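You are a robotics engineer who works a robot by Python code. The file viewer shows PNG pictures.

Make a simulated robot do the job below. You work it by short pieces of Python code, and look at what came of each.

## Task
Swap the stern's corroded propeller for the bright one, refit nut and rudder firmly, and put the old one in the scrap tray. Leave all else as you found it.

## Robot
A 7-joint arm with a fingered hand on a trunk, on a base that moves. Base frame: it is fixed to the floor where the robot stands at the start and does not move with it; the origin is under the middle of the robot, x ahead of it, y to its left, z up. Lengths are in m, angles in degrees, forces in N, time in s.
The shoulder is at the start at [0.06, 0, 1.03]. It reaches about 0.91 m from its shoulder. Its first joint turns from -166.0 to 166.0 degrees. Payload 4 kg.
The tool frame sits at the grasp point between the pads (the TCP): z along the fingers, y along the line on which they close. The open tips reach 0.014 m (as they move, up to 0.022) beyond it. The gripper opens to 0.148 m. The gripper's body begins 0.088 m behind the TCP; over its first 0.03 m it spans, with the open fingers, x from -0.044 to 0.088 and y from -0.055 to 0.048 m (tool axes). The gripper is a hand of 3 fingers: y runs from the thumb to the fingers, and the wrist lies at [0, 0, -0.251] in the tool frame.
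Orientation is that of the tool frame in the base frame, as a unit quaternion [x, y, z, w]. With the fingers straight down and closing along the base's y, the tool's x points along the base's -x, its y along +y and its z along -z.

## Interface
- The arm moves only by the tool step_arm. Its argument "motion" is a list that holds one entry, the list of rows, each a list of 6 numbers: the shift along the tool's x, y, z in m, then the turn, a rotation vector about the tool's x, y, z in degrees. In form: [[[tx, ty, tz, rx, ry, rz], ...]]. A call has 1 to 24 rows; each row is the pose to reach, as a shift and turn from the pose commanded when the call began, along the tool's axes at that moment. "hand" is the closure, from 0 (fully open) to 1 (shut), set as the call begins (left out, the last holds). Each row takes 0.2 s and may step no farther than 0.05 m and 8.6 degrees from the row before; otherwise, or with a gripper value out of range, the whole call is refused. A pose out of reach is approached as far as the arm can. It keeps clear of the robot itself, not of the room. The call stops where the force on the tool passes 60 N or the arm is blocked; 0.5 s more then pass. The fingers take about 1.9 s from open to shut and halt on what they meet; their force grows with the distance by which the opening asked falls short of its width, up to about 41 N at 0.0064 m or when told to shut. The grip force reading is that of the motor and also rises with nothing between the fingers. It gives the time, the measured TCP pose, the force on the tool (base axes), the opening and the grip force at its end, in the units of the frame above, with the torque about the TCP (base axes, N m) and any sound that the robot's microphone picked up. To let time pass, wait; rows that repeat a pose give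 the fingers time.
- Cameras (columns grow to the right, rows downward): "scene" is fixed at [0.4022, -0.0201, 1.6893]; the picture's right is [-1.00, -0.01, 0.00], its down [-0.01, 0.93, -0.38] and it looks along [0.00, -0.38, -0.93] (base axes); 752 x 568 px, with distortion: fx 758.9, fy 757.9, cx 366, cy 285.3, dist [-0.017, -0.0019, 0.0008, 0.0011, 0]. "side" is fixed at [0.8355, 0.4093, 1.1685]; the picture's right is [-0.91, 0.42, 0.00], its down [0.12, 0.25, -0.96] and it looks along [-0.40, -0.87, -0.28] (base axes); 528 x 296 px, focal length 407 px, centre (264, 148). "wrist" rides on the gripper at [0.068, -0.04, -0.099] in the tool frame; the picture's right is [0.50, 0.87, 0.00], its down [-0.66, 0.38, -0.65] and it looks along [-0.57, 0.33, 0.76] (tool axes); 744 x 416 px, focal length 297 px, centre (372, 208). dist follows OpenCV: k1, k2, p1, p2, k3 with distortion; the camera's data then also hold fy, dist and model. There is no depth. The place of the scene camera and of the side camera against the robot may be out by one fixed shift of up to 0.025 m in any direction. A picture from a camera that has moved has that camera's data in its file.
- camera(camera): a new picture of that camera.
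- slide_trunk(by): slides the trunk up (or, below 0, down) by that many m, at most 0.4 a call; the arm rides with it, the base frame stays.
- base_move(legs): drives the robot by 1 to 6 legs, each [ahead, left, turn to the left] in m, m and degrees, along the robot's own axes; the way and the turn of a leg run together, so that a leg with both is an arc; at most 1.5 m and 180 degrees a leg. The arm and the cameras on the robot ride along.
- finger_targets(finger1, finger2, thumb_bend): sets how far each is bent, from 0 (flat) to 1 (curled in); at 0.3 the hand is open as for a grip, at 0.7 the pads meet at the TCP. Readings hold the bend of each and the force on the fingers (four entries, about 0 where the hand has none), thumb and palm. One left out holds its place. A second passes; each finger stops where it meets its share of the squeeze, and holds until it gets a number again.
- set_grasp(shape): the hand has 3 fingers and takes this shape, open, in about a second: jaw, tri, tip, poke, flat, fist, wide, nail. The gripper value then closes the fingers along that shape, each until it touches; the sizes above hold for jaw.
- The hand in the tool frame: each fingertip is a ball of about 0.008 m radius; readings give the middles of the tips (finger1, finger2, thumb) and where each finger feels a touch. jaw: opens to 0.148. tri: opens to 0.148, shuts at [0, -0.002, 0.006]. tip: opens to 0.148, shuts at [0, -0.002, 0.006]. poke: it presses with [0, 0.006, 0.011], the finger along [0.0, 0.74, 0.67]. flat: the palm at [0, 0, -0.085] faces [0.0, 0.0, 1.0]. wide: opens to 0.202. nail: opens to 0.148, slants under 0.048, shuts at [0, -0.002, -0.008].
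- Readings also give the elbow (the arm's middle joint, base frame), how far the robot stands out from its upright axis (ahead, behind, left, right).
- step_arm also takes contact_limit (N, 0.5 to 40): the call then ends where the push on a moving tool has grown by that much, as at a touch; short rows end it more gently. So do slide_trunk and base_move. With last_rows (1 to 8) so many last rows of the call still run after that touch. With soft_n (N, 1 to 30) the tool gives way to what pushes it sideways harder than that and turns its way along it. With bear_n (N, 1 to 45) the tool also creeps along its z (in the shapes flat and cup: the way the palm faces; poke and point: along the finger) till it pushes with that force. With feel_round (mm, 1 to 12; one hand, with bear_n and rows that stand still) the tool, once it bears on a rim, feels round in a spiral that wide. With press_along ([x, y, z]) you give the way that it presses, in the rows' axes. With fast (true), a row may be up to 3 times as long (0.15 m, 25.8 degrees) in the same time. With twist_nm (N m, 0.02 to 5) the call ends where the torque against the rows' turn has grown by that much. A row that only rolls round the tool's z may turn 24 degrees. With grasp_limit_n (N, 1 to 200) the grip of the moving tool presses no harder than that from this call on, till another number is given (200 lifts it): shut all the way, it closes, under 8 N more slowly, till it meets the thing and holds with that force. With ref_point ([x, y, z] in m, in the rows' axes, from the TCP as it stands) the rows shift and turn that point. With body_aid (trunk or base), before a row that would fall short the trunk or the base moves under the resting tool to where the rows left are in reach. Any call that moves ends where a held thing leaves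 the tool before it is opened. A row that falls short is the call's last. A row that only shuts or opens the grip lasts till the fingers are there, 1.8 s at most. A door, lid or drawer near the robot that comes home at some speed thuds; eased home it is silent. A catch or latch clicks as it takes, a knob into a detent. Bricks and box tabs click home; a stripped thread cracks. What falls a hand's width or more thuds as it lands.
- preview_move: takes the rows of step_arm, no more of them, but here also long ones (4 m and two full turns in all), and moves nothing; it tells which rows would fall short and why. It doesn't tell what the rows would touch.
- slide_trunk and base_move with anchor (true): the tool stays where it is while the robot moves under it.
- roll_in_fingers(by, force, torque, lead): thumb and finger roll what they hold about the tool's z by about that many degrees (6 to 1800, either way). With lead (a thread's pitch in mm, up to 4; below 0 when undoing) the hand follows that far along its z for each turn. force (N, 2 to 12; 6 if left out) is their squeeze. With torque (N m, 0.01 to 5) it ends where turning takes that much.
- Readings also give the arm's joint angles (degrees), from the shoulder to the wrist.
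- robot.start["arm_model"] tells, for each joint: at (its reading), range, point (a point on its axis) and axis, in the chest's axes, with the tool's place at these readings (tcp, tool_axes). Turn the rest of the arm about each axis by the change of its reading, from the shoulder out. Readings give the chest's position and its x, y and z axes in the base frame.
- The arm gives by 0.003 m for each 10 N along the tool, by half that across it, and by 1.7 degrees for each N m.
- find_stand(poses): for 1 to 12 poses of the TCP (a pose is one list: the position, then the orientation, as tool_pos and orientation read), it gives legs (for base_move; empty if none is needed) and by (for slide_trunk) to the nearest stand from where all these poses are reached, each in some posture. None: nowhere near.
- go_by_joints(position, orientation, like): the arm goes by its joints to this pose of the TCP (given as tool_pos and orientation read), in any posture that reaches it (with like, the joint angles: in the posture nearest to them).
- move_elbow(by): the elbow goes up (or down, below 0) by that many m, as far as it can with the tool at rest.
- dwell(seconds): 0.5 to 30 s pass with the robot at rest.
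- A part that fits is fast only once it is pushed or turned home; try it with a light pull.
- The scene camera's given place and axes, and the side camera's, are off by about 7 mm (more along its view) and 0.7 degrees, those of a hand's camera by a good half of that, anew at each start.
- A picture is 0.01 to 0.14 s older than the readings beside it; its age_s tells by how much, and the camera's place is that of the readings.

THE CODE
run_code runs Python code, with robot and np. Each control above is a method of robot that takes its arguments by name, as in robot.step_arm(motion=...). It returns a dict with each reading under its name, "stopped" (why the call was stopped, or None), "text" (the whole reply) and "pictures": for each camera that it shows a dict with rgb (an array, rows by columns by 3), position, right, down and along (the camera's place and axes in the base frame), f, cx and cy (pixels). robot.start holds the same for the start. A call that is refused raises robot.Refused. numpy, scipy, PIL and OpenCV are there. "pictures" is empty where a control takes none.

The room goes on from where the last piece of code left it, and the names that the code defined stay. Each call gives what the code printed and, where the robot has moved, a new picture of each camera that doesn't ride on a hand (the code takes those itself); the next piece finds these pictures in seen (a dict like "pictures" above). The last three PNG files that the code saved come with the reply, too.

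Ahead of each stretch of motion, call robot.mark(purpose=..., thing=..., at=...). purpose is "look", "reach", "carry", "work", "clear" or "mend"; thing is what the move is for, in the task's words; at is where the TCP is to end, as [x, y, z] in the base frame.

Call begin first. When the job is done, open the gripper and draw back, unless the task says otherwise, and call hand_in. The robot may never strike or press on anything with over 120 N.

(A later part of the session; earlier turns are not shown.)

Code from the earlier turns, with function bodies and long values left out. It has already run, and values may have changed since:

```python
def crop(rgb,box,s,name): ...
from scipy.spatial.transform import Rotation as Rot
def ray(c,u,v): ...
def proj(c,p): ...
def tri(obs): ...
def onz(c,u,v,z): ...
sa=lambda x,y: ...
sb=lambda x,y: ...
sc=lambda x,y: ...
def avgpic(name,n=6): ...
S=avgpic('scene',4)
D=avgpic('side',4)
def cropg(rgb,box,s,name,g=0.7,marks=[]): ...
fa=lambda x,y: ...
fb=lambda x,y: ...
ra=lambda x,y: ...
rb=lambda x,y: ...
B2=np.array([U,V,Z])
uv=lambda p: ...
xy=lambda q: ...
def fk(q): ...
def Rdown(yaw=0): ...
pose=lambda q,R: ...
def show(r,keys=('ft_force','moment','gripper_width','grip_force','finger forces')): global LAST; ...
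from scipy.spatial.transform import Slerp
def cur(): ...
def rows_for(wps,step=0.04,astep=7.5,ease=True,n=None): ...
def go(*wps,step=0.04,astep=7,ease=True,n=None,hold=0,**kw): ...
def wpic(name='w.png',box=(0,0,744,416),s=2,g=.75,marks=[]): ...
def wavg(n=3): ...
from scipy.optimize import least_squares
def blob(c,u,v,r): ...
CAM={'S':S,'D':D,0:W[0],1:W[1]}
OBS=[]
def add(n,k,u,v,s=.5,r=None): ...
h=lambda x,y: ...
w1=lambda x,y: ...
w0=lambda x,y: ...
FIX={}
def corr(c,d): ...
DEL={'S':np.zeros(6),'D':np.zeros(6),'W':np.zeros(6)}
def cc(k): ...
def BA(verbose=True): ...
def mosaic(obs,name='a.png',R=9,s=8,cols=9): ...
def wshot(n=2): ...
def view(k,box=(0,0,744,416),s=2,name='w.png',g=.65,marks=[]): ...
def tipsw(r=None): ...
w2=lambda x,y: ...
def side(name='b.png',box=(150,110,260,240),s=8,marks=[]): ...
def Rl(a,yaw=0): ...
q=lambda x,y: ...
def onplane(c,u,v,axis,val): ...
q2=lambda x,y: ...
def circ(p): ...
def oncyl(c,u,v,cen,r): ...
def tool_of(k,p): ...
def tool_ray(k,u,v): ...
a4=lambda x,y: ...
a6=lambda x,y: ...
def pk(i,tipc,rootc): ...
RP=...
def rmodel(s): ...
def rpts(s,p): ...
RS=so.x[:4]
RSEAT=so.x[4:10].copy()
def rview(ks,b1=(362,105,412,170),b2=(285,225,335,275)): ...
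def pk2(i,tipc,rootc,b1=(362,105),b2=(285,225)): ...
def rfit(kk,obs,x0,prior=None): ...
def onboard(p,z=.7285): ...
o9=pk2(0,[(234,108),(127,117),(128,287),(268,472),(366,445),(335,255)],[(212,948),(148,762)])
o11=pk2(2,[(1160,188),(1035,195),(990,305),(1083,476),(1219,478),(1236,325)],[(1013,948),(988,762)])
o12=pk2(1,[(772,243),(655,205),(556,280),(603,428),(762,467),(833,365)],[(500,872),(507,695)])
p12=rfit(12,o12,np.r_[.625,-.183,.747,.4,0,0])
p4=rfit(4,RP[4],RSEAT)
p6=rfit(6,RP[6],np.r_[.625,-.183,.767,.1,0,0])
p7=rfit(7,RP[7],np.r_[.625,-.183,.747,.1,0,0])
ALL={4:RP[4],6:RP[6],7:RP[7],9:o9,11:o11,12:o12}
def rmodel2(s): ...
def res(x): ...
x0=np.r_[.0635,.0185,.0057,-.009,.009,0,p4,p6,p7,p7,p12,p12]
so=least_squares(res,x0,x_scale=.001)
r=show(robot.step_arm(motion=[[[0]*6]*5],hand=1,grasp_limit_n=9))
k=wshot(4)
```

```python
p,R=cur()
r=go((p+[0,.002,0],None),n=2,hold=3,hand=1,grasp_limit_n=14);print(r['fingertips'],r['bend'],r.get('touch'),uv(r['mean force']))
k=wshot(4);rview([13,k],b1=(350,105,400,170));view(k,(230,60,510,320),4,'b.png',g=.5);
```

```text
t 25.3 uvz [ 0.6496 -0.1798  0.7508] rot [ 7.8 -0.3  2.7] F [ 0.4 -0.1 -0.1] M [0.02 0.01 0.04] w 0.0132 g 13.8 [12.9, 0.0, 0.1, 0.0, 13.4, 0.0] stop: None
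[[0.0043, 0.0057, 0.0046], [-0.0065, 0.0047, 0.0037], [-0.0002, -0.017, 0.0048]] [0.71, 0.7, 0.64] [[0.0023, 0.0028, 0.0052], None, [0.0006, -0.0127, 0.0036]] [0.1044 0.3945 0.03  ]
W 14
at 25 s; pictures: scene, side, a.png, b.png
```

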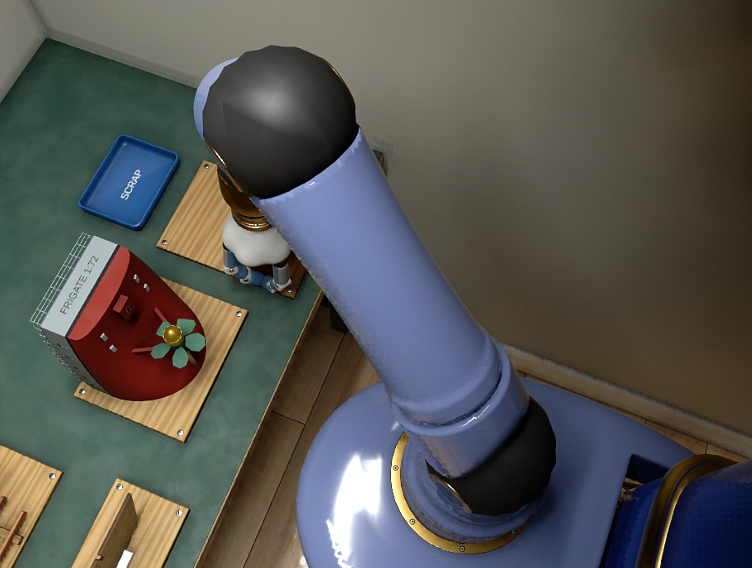

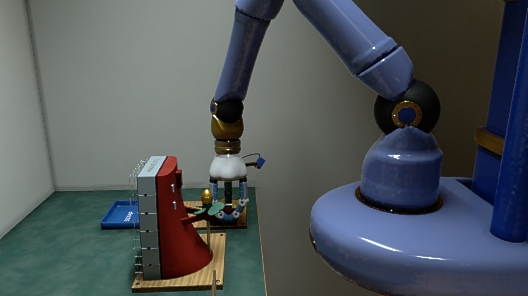

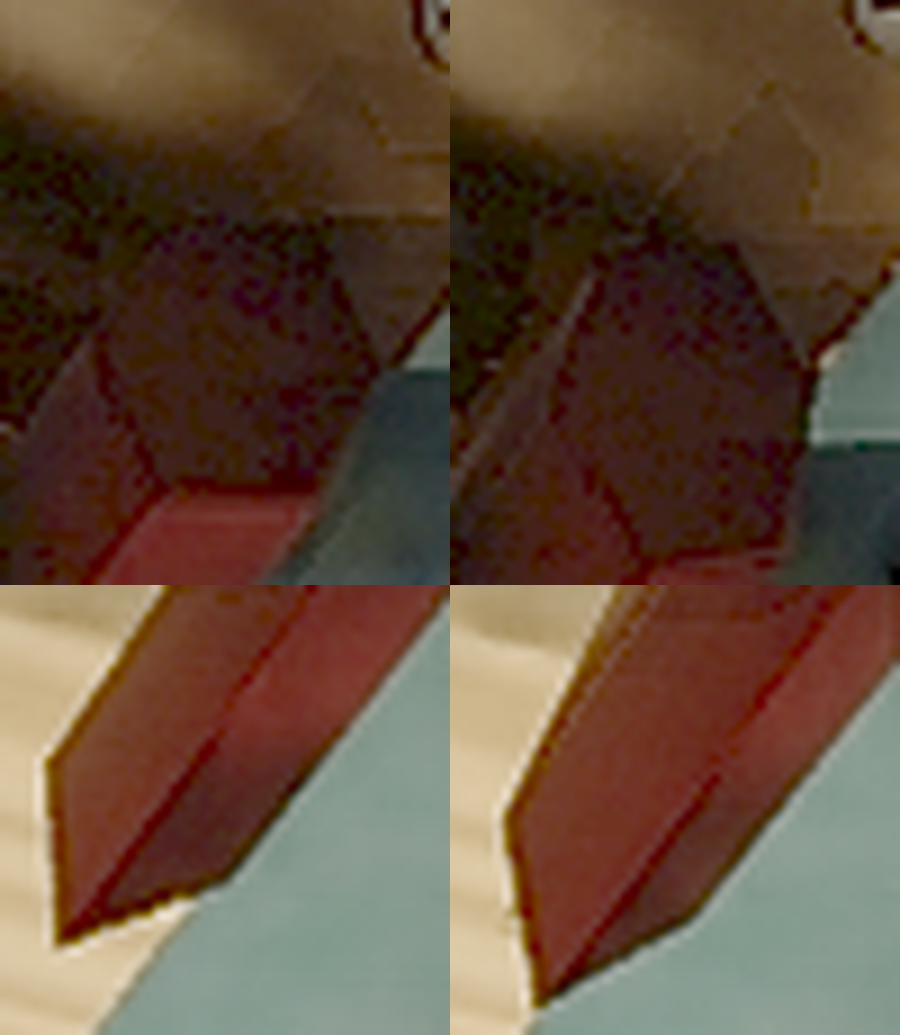

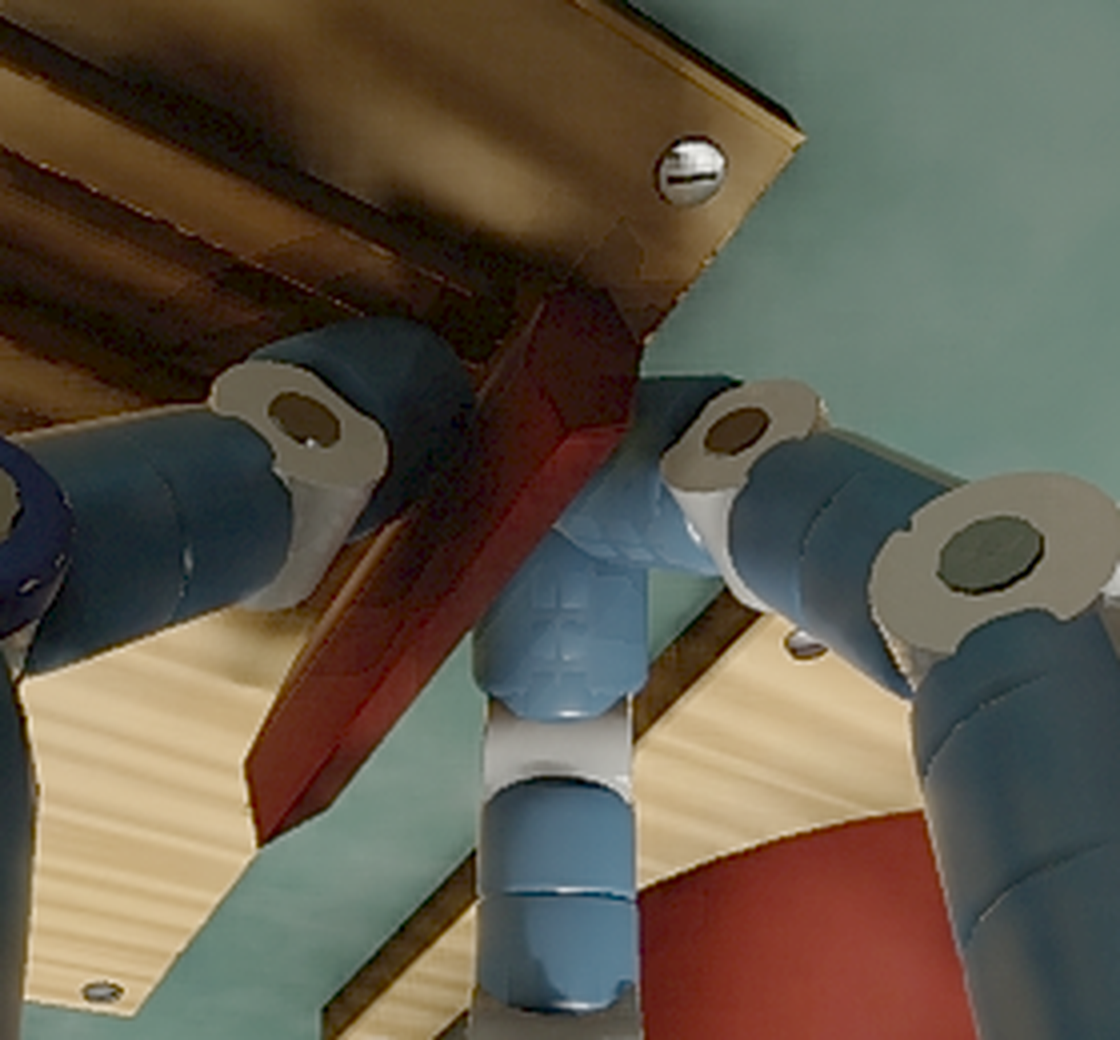

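```python
RS2=so.x[:6].copy()
def rpts2(p): return rmodel2(RS2)@Rot.from_rotvec(p[3:]).as_matrix().T+p[:3]
def rfit(kk,obs,x0,prior=None):
    c=cc(kk)
    def res(p):
        o=[(proj(c,xy(q))-o)/.4 for q,o in zip(rpts2(p),obs) if o is not None]
        if prior: o.append(prior(p))
        return np.concatenate(o)
    s_=least_squares(res,x0,x_scale=.001);p=s_.x;Rm=Rot.from_rotvec(p[3:]).as_matrix()
    t,Rt=CAM[kk]['tcp'];Rt=B2@Rt
    Rin=Rt.T@Rm;pin=Rt.T@(p[:3]-t)
    rel=Rot.from_matrix((B2@Rdown())@Rin).as_rotvec(degrees=True)
    print(kk,p[:3],np.degrees(p[3:]).round(1),'bottom tip',p[:3]+Rm@[0,0,-RS2[1]],'bottom root',p[:3]+Rm@[RS2[0],0,-RS2[1]-RS2[5]],'res',np.abs(s_.fun).max().round(1),'in hand',pin,rel.round(1))
    return p,pin,Rin
o14=pk2(1,[(735,243),(607,250),(548,408),(645,566),(787,548),(815,372)],[(540,1008),(505,820)],b1=(350,105))
p14,pin,Rin=rfit(14,o14,p12)
def tcp_for(pw,Rw,pin,Rin):
    Rt=Rw@Rin.T;return np.array(pw)-Rt@pin,B2.T@Rt
Rz=lambda a:Rot.from_euler('z',a,degrees=True).as_matrix()
Rx=lambda a:Rot.from_euler('x',a,degrees=True).as_matrix()
Ry=lambda a:Rot.from_euler('y',a,degrees=True).as_matrix()
Rw=Rz(-90)@Rx(20)@Ry(-1.5)
bt=np.array([.6662-.005,-.169,.7265]);pw=bt-Rw@[0,0,-RS2[1]]
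pt,Rt=tcp_for(pw,Rw,pin,Rin);print(pt,Rot.from_matrix(B2@Rt).as_matrix())
print('tang end',pw+Rw@[.0795,0,0],'thumb',pt+B2@Rt@[0,-.017,.005])
p,R=cur()
Rm_=Slerp([0,1],Rot.from_matrix([R,Rt]))
wps=[(p+[0,.001,.02],R),((p+pt)/2+[0,0,.035],Rm_(.5).as_matrix()),(pt+[0,0,.022],Rt)]
rows=rows_for(wps,step=.015,astep=6.8);print(len(rows));print(robot.preview_move(motion=[rows])['text'])
```

```text
14 [ 0.6328 -0.1845  0.7442] [17.2 -2.1 -0.2] bottom tip [ 0.6335 -0.1789  0.7261] bottom root [ 0.697  -0.179   0.7266] res 3.0 in hand [ 0.017  -0.0048  0.0059] [ 9.4 -2.2 -2.9]
[ 0.6592 -0.1853  0.751 ] [[-0.0493  0.982   0.1824]
 [ 0.9988  0.0486  0.0082]
 [-0.0008  0.1826 -0.9832]]
tang end [ 0.654  -0.248   0.7463] thumb [ 0.6434 -0.1861  0.743 ]
19
every row is in reach
fingertips at the last pose, as now bent (base frame): [[0.555, -0.408, 0.77], [0.55, -0.419, 0.771], [0.532, -0.405, 0.766]]
at 25 s; pictures: scene, side
```

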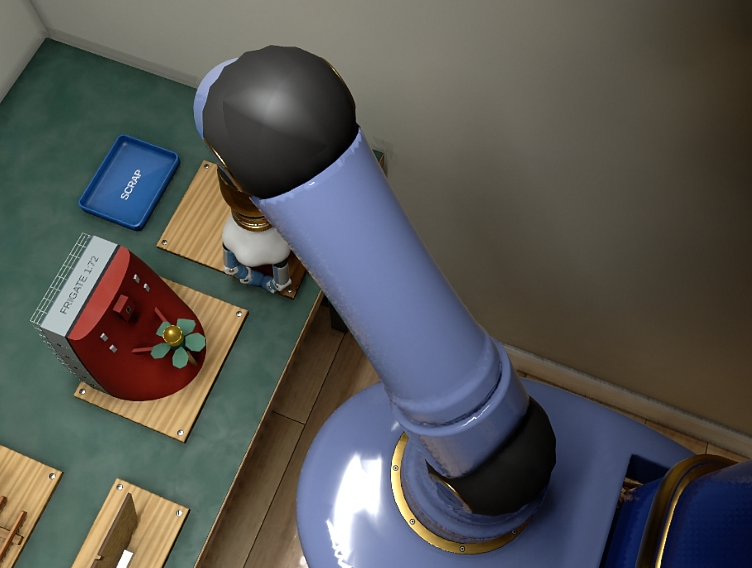

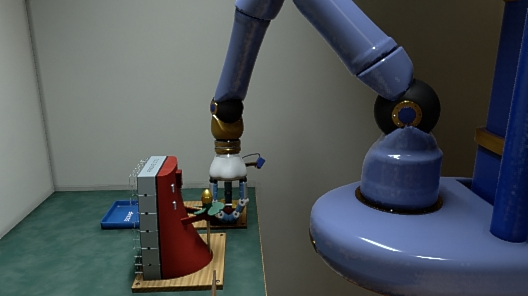

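```python
for nm,L in dict(b1=[(880,515),(1030,562),(1130,675),(1118,755),(1005,758),(880,680)],b2=[(660,100),(840,75),(995,190),(1032,340),(940,408),(790,400)]).items():
    print(nm,[uv(onz(cc(6),*q2(*p_),.734))[:2].round(3).tolist() for p_ in L])
Rw=Rz(-90)@Rx(15)@Ry(-1.5)
bt=np.array([.6662-.005,-.169,.7265]);pw=bt-Rw@[0,0,-RS2[1]]
pt,Rt=tcp_for(pw,Rw,pin,Rin);print(pt)
p,R=cur()
Rm_=Slerp([0,1],Rot.from_matrix([R,Rt]))
robot.mark(purpose='mend',thing='rudder',at=list(xy(pt)))
r=go((p+[0,.002,.018],R),((p+pt)/2+[0,0,.032],Rm_(.5).as_matrix()),(pt+[0,0,.026],Rm_(.95).as_matrix()),(pt+[0,0,.014],Rt),step=.015,astep=6.8)
print(r['joint angles'],r['fingertips'])
k=wshot(4);rview([14,k],b1=(350,105,400,170));view(k,g=.55);side(box=(180,170,270,250),s=10);
```

```text
b1 [[0.66, -0.263], [0.658, -0.253], [0.664, -0.245], [0.671, -0.245], [0.675, -0.252], [0.673, -0.261]]
b2 [[0.639, -0.277], [0.632, -0.268], [0.635, -0.259], [0.643, -0.256], [0.65, -0.26], [0.654, -0.269]]
[ 0.6613 -0.1853  0.7511]
t 29.6 uvz [ 0.66   -0.1839  0.7651] rot [  4.5  -3.9 -87.1] F [-0.3  0.4  0.1] M [-0.04 -0.01  0.  ] w 0.0131 g 14.1 [13.9, 0.1, 0.0, 0.1, 14.3, 0.0] stop: None
[0.8, 35.1, -31.8, 126.9, 51.2, 26.7, -77.7] [[0.0052, 0.0052, 0.0052], [-0.0057, 0.0046, 0.0039], [-0.0002, -0.017, 0.0048]]
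W 15
at 30 s; pictures: scene, side, a.png, w.png, b.png
```

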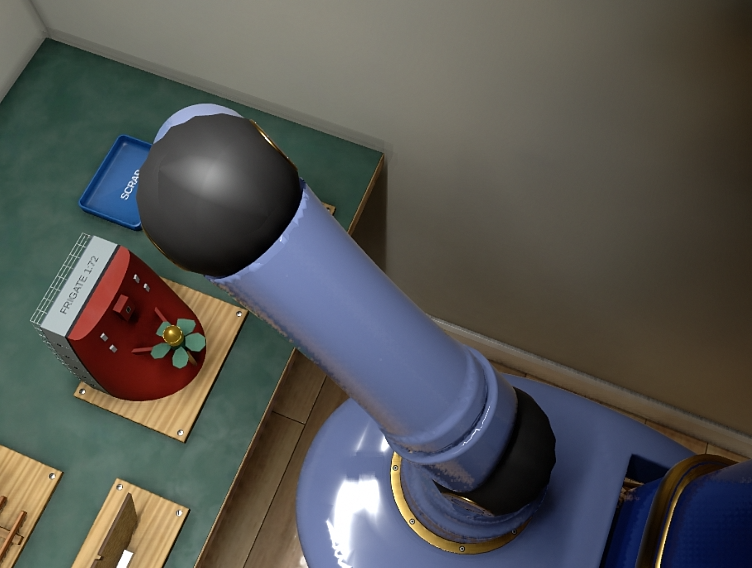

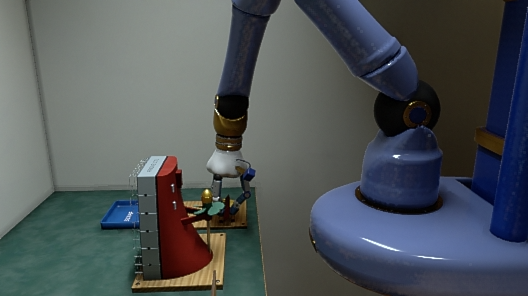

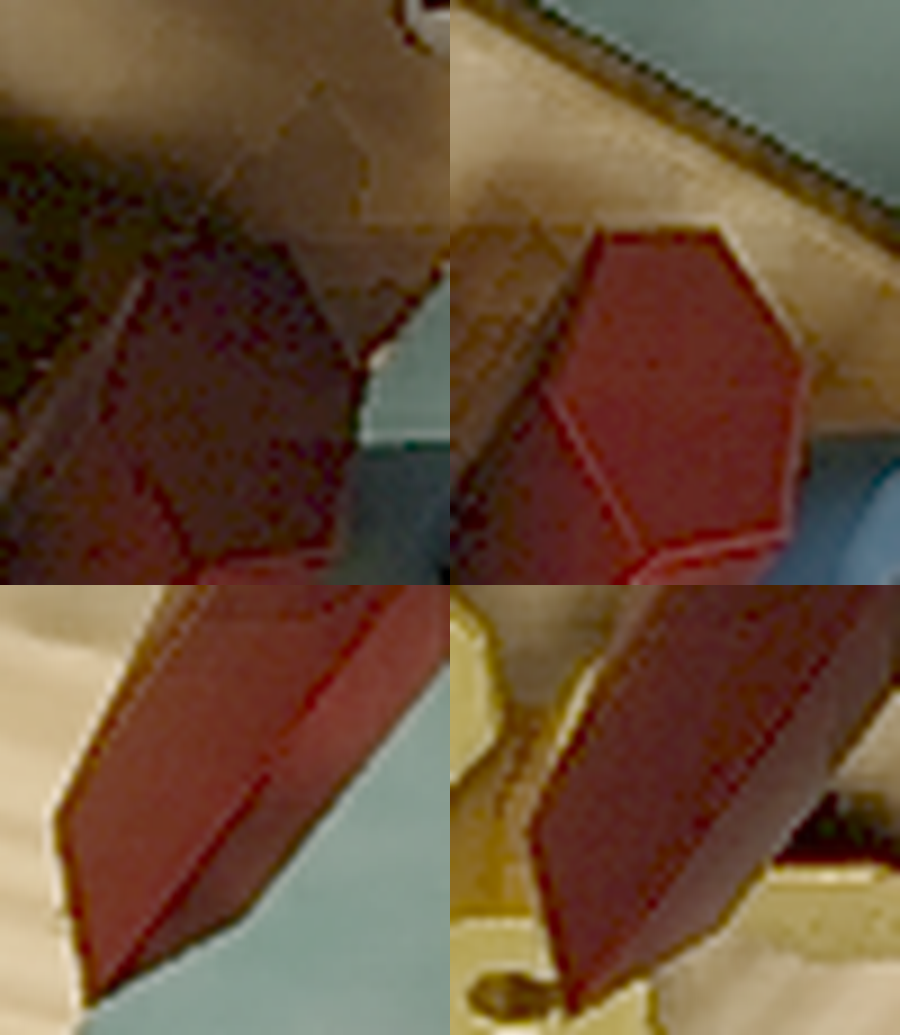

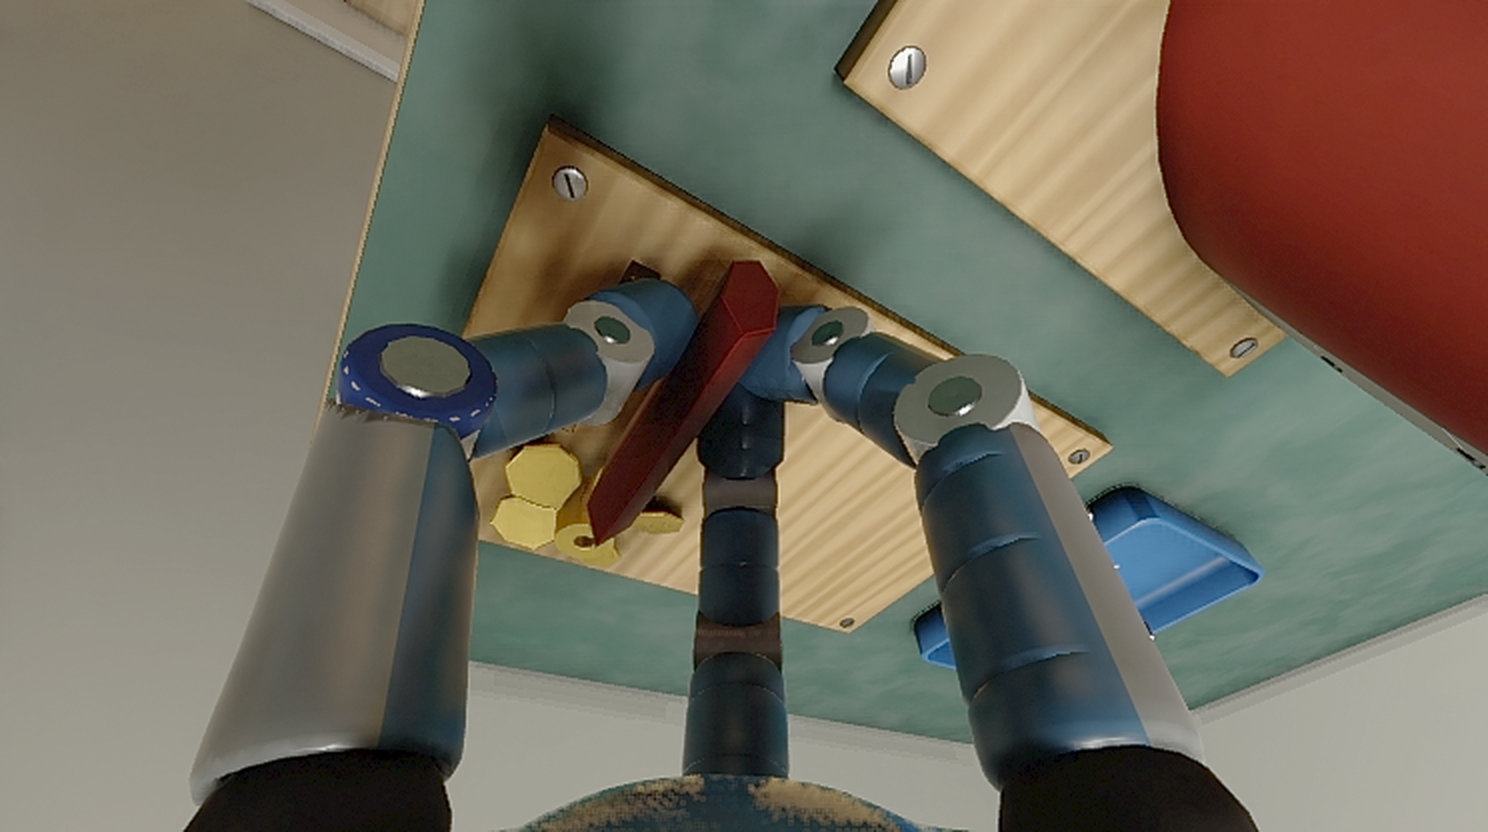

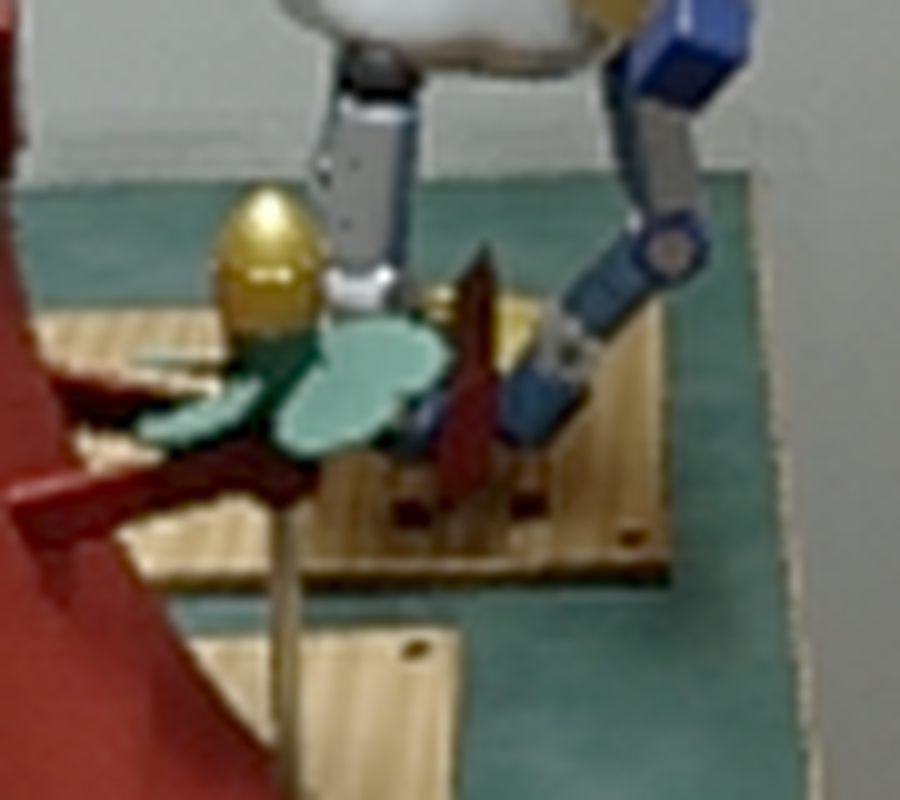

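```python
for n,q_ in dict(pnf=(569,183),sff=(906,67),sfb=(1243,348),pnb=(1079,456),pfb=(846,622),newtop=(585,542)).items(): add(n,15,*h(*q_),.6)
add('pnf',7,*a6(672,160),.6);add('pnb',7,*a6(103,986),.6);add('sff',7,*a6(799,630),.6)
add('pnf',12,*a6(703,182),.6);add('pnb',12,*a6(113,992),.6);add('sff',12,*a6(818,644),.6)
PD={}
def cc(k):
    c=corr(CAM[k],DEL[k if k in('S','D') else 'W'])
    return corr(c,PD[k]) if k in PD else c
def BA(verbose=True):
    names=sorted({o[0] for o in OBS if o[0] not in FIX and sum(p[0]==o[0] for p in OBS)>1})
    ob=[o for o in OBS if o[0] in names or o[0] in FIX]
    ks=sorted({o[1] for o in ob if o[1] not in('S','D')})
    x0=np.concatenate([DEL['S'],DEL['D'],DEL['W']]+[PD.get(k,np.zeros(6)) for k in ks]+[tri([(cc(o[1]),o[2],o[3]) for o in OBS if o[0]==n])[0] for n in names])
    n0=18+6*len(ks)
    def res(x):
        cs={'S':corr(S,x[:6]),'D':corr(D,x[6:12])};c0={}
        for i,k in enumerate(ks): c0[k]=corr(CAM[k],x[12:18]);cs[k]=corr(c0[k],x[18+6*i:24+6*i])
        X=dict(zip(names,x[n0:].reshape(-1,3)));X.update(FIX)
        r=[(proj(c0[k] if (n in FIX and k in c0) else cs[k],X[n])-[u,v])/s for n,k,u,v,s in ob]
        ds=cs['S']['position']-S['position'];dd=cs['D']['position']-D['position']
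        pd=(x[18:n0].reshape(-1,6)/[.0007,.0007,.0007,.002,.002,.002]).ravel()
        return np.concatenate(r+[(ds-dd)/.008,(ds+dd)/2/.015,x[3:6]/.009,x[9:12]/.009,x[12:15]/.0025,x[15:18]/.005,pd])
    s_=least_squares(res,x0,loss='soft_l1',x_scale=.001,max_nfev=15);x=s_.x
    DEL.update(S=x[:6],D=x[6:12],W=x[12:18])
    for i,k in enumerate(ks): PD[k]=x[18+6*i:24+6*i]
    X=dict(zip(names,[uv(p) for p in x[n0:].reshape(-1,3)]))
    sd=np.sqrt(np.diag(np.linalg.inv(s_.jac.T@s_.jac)))
    if verbose:
        for k in DEL: print(k,DEL[k][:3]*1000,np.degrees(DEL[k][3:]))
        print({k:(PD[k][:3]*1000).round(1).tolist() for k in ks})
        for i,n in enumerate(names): print(n,X[n],(sd[n0+3*i:n0+3+3*i]*1000).round(1))
        rr=s_.fun[:2*len(ob)].reshape(-1,2)
        print([(o[0],o[1],(e*o[4]).round(1)) for o,e in zip(ob,rr) if np.abs(e).max()>1.8])
    return X
X=BA()
o15=pk2(1,[(719,228),(597,231),(546,385),(651,551),(788,534),(807,370)],[(570,1015),(529,832)],b1=(350,105))
p15,pin,Rin=rfit(15,o15,np.r_[.657,-.169,.759,Rot.from_matrix(Rw).as_rotvec()])
print(Rot.from_rotvec(p15[3:]).as_euler('ZXY',degrees=True))
ZB=X['pnf'][2]-.0005
c6=cc(6);b0=uv(onz(c6,*q(127,152),ZB));t0=onplane(c6,*q(99,190),0,b0[0]);print(b0,t0)
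for nm,p_ in dict(fartopback=(68,315),neartopfront=(945,603),b1front=(0,600),b1back=(0,700)).items(): print(nm,uv(onz(c6,*q(*p_),t0[2])))
```

```text
S [ 3.0351  7.0347 -1.1575] [-0.503  -0.1268 -0.0958]
D [10.8845  4.0954 -5.0183] [-0.1776 -0.0554 -0.0444]
W [2.2324 2.3165 0.3261] [0.153  0.3062 0.106 ]
{0: [0.1, 0.0, 0.1], 1: [0.3, 0.7, 0.2], 2: [0.0, -0.4, -0.4], 4: [-0.0, -0.2, -0.0], 5: [-0.2, 0.1, 0.0], 6: [-0.3, 0.5, 0.0], 7: [0.1, -0.8, -0.3], 12: [-0.1, -0.2, 0.0], 15: [0.4, 0.0, 0.2]}
fr [0.79   0.1601 0.7257] [1.4 1.1 2.1]
fr2 [0.9148 0.1686 0.7134] [29.7  9.3 25.3]
k+o [ 0.7311 -0.0249  0.9118] [1.3 0.8 1.8]
k-i [ 0.7404 -0.0452  0.9116] [1.6 0.9 2. ]
k-o [ 0.7315 -0.0446  0.9111] [1.6 0.8 2. ]
kb [0.7037 0.14   0.7298] [1.2 1.  1.9]
kf [0.6215 0.1398 0.7297] [1.1 1.  1.8]
newtop [ 0.6639 -0.2777  0.7448] [0.8 0.8 1.7]
pfb [ 0.809  -0.3107  0.7259] [1.1 1.1 1.8]
pff [ 0.6164 -0.3105  0.726 ] [0.9 1.  1.9]
pnb [ 0.8088 -0.1784  0.7261] [1.  0.8 1.6]
pnf [ 0.6165 -0.1786  0.7265] [0.6 0.6 1.5]
r_rt [ 0.7306 -0.0348  0.9169] [1.2 0.8 1.7]
r_t+u [ 0.6671 -0.0289  0.9048] [1.  0.7 1.8]
r_t-u [ 0.6673 -0.0408  0.9052] [1.2 0.8 2. ]
r_tb [ 0.6669 -0.0361  0.879 ] [1.1 0.8 2. ]
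r_tt [ 0.6671 -0.0347  0.9146] [1.  0.7 1.7]
sfb [ 0.8072 -0.1205  0.7299] [1.4 0.9 1.8]
sff [ 0.6644 -0.1207  0.7303] [0.7 0.6 1.5]
snb [0.8062 0.0517 0.7314] [1.2 1.2 2.4]
snf [0.6646 0.0516 0.7298] [0.9 0.8 1.7]
[]
15 [ 0.6546 -0.1668  0.7581] [  8.9 -12.8 -88.3] bottom tip [ 0.6591 -0.1676  0.7397] bottom root [ 0.6606 -0.2311  0.741 ] res 1.4 in hand [ 0.0173 -0.0051  0.0066] [ 8.4 -3.1 -1.5]
[-88.4512  13.821   -2.7164]
[ 0.637 -0.244  0.726] [ 0.637  -0.244   0.7332]
fartopback [ 0.645  -0.244   0.7332]
neartopfront [ 0.6369 -0.1882  0.7332]
b1front [ 0.6655 -0.2437  0.7332]
b1back [ 0.6729 -0.2422  0.7332]
at 30 s; pictures: none, as the robot has not moved
```

```python
p,R=cur()
R2=B2.T@Rz(-1.3)@B2@R
r=go((p+[.0012,-.002,-.006],R2),(p+[.0012,-.002,-.018],R2),step=.003,ease=False,contact_limit=2.2)
print(r['fingertips'])
k=wshot(4);rview([15,k],b1=(350,105,400,170));side(box=(180,170,270,250),s=10);
```

```text
t 31.5 uvz [ 0.6615 -0.187   0.7517] rot [  4.4  -4.  -88.5] F [0.4 0.1 1.5] M [ 0.   -0.03  0.  ] w 0.0125 g 14.4 [14.7, 0.0, 0.1, 0.0, 14.0, 0.0] stop: stopped in row 7: the force on the tool changed by as much as was asked; the commanded pose now lies on the row's line, as far along as the tool got
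[[0.0055, 0.0068, 0.0042], [-0.0064, 0.0056, 0.004], [-0.0002, -0.017, 0.0048]]
W 16
at 32 s; pictures: scene, side, a.png, b.png
```

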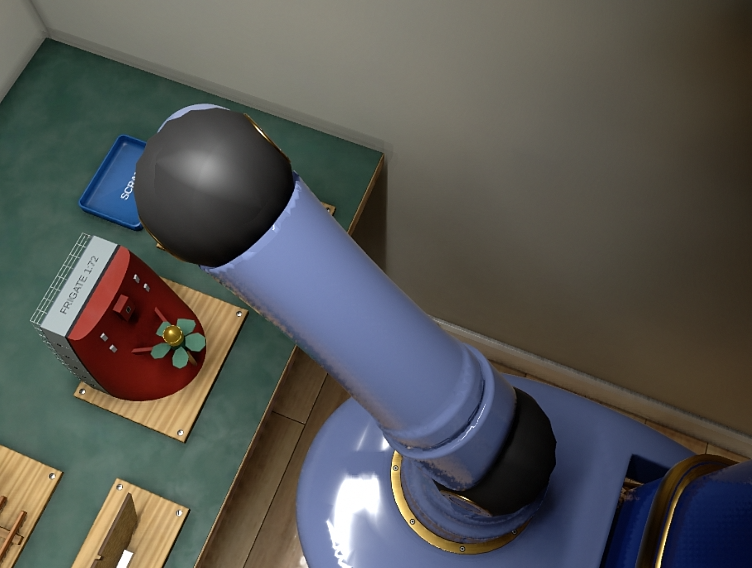

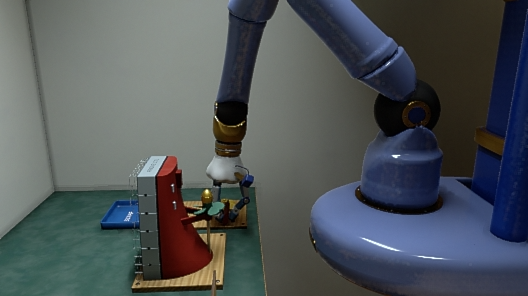

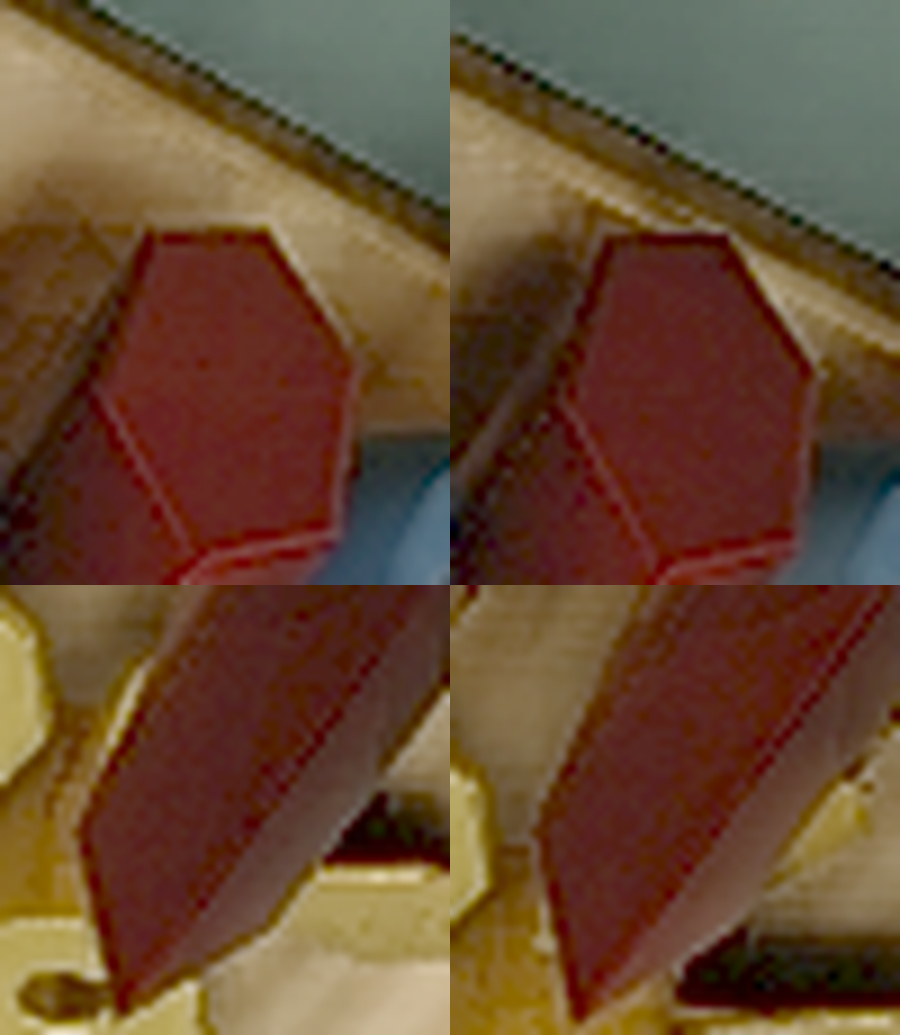

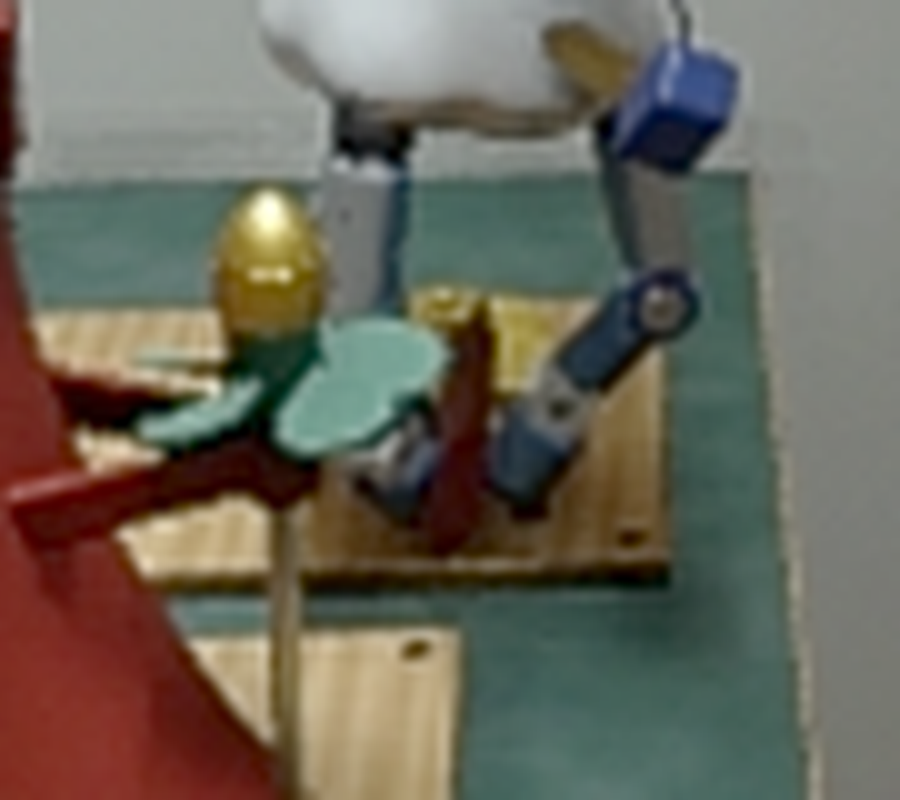

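```python
CRADLE=cur()
robot.mark(purpose='clear',thing='rudder',at=list(xy(CRADLE[0]+[0,0,.05])))
r=show(robot.step_arm(motion=[[[0]*6]*5],hand=0.5));print(r['fingertips'])
k=wshot(3);view(k,g=.55);side(box=(180,170,270,250),s=10);
```

```text
t 34.1 uvz [ 0.6615 -0.187   0.7516] rot [  4.4  -4.  -88.5] F [-0.5  0.   0.1] M [0.   0.   0.02] w 0.0735 g 0.0 [0.0, 0.0, 0.0, 0.0, 0.0, 0.1] stop: None
[[0.0386, 0.0227, 0.0056], [-0.0393, 0.0217, 0.0061], [0.0007, -0.0451, 0.006]]
W 17
at 34 s; pictures: scene, side, w.png, b.png
```

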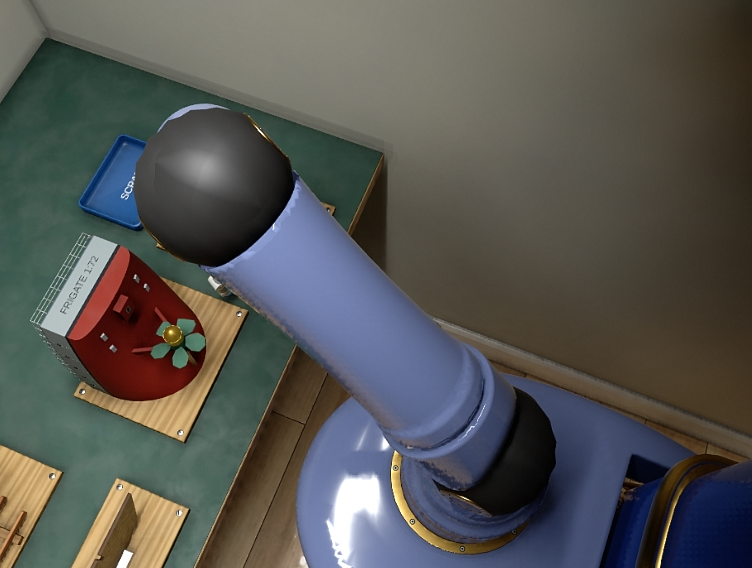

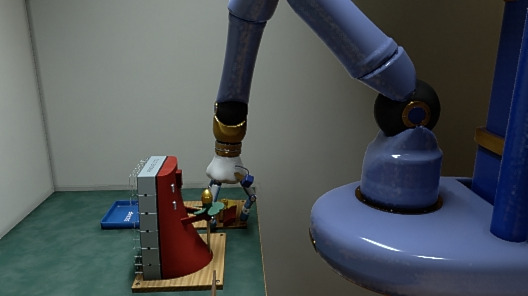

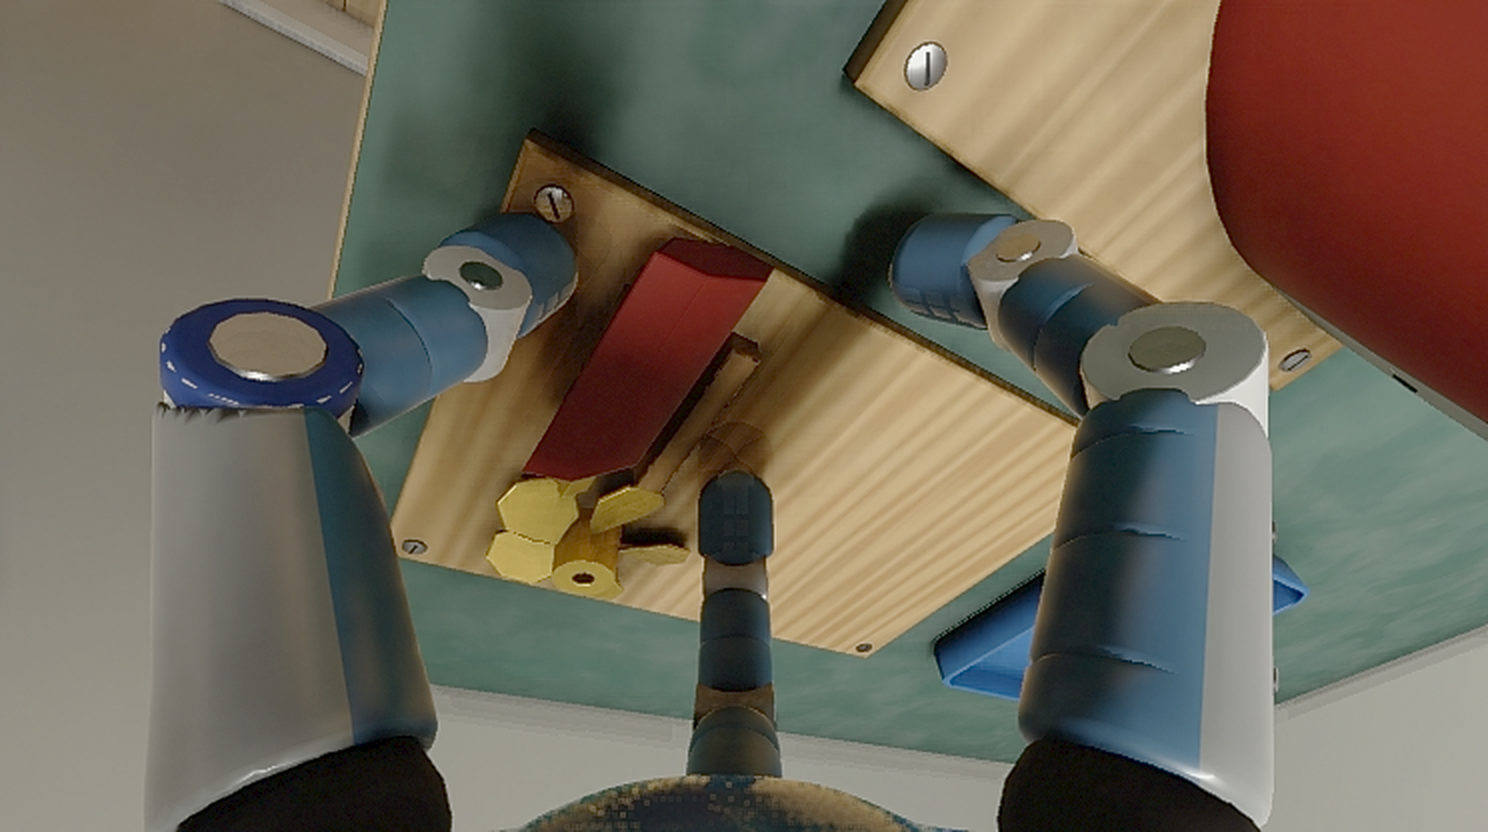

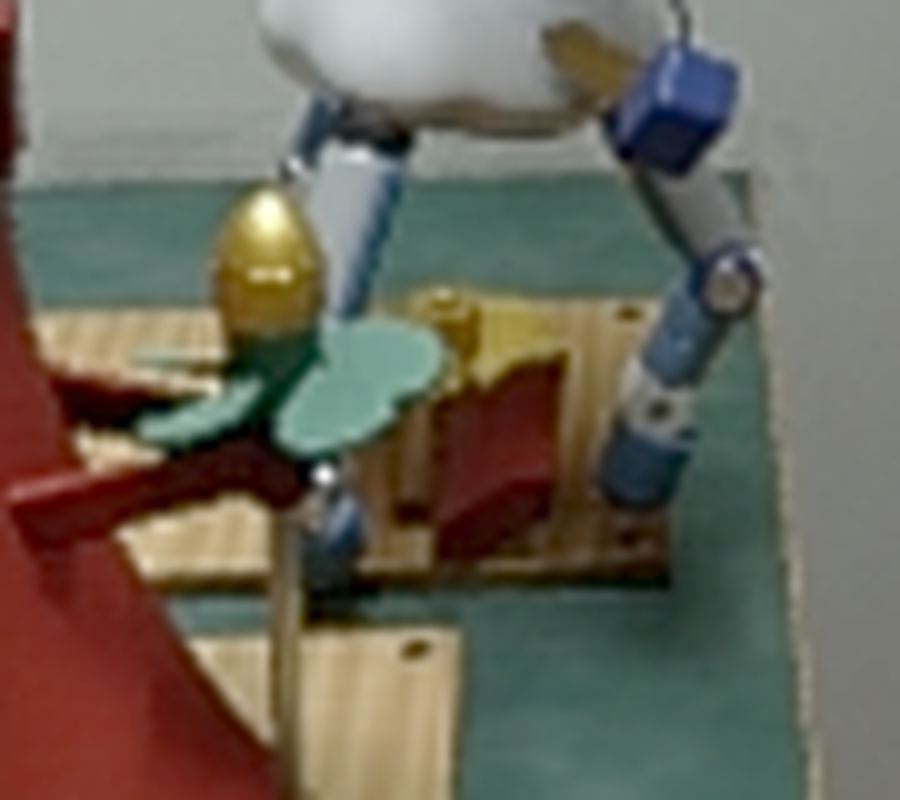

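```python
kcradle=k
p,R=cur()
RN=Rdown(-90)
robot.mark(purpose='reach',thing='nut',at=list(xy([.685,-.035,.858])))
r=go((p+[0,0,.035],R),([.665,-.165,.86],RN),([.672,-.11,.91],RN),([.685,-.035,.912],RN),step=.04)
r=show(robot.set_grasp(shape='tip'));print(r['text'])
k=wshot(3);view(k,g=.6);view(k,(290,50,450,230),6,'a.png',g=.55);side(box=(160,130,270,240),s=8);
```

```text
t 36.4 uvz [ 0.6851 -0.0333  0.9114] rot [  0.   -0.1 -90.1] F [ 0.   0.5 -0.4] M [ 0.   -0.03  0.04] w 0.0735 g 0.0 [0.0, 0.1, 0.0, 0.0, 0.1, 0.0] stop: None
t 37.3 uvz [ 0.6849 -0.0333  0.9112] rot [  0.1  -0.1 -90. ] F [-0.2 -0.7 -0.1] M [ 0.    0.02 -0.04] w 0.1433 g 0.0 [0.0, 0.0, 0.0, 0.1, 0.1, 0.1] stop: None
time_s: 37.3
tool_pos: [0.6265, -0.2787, 0.9112]
orientation: [0.825, 0.565, 0.001, 0.001]
ft_force: [-0.5, -0.6, -0.1]
moment: [0.01, 0.02, -0.04]
gripper_width: 0.1433
grip_force: 0.0
shape: tip
bend: [0.3, 0.31, 0.32]
finger forces: [0.0, 0.0, 0.0, 0.1, 0.1, 0.1]
fingertips: [[0.0695, 0.0411, 0.0063], [-0.0702, 0.0393, 0.0054], [-0.0005, -0.0814, 0.0069]]
joint angles: [-45.1, 17.7, -54.8, 121.4, 19.1, 49.7, -21.7]
elbow: [0.4193, -0.1071, 1.3446]
trunk travel left (down, up): [-0.465, 0.125]
robot x, y, heading: [0.2387, -0.1036, -21.7]
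stands out: [0.477, 0.325, 0.318, 0.306]
chest position: [0.2408, -0.1053, 1.03]
chest axes: [[0.9282, -0.372, 0.0], [0.372, 0.9282, -0.0001], [0.0001, 0.0001, 1.0]]
W 18
at 37 s; pictures: scene, side, w.png, a.png, b.png
```

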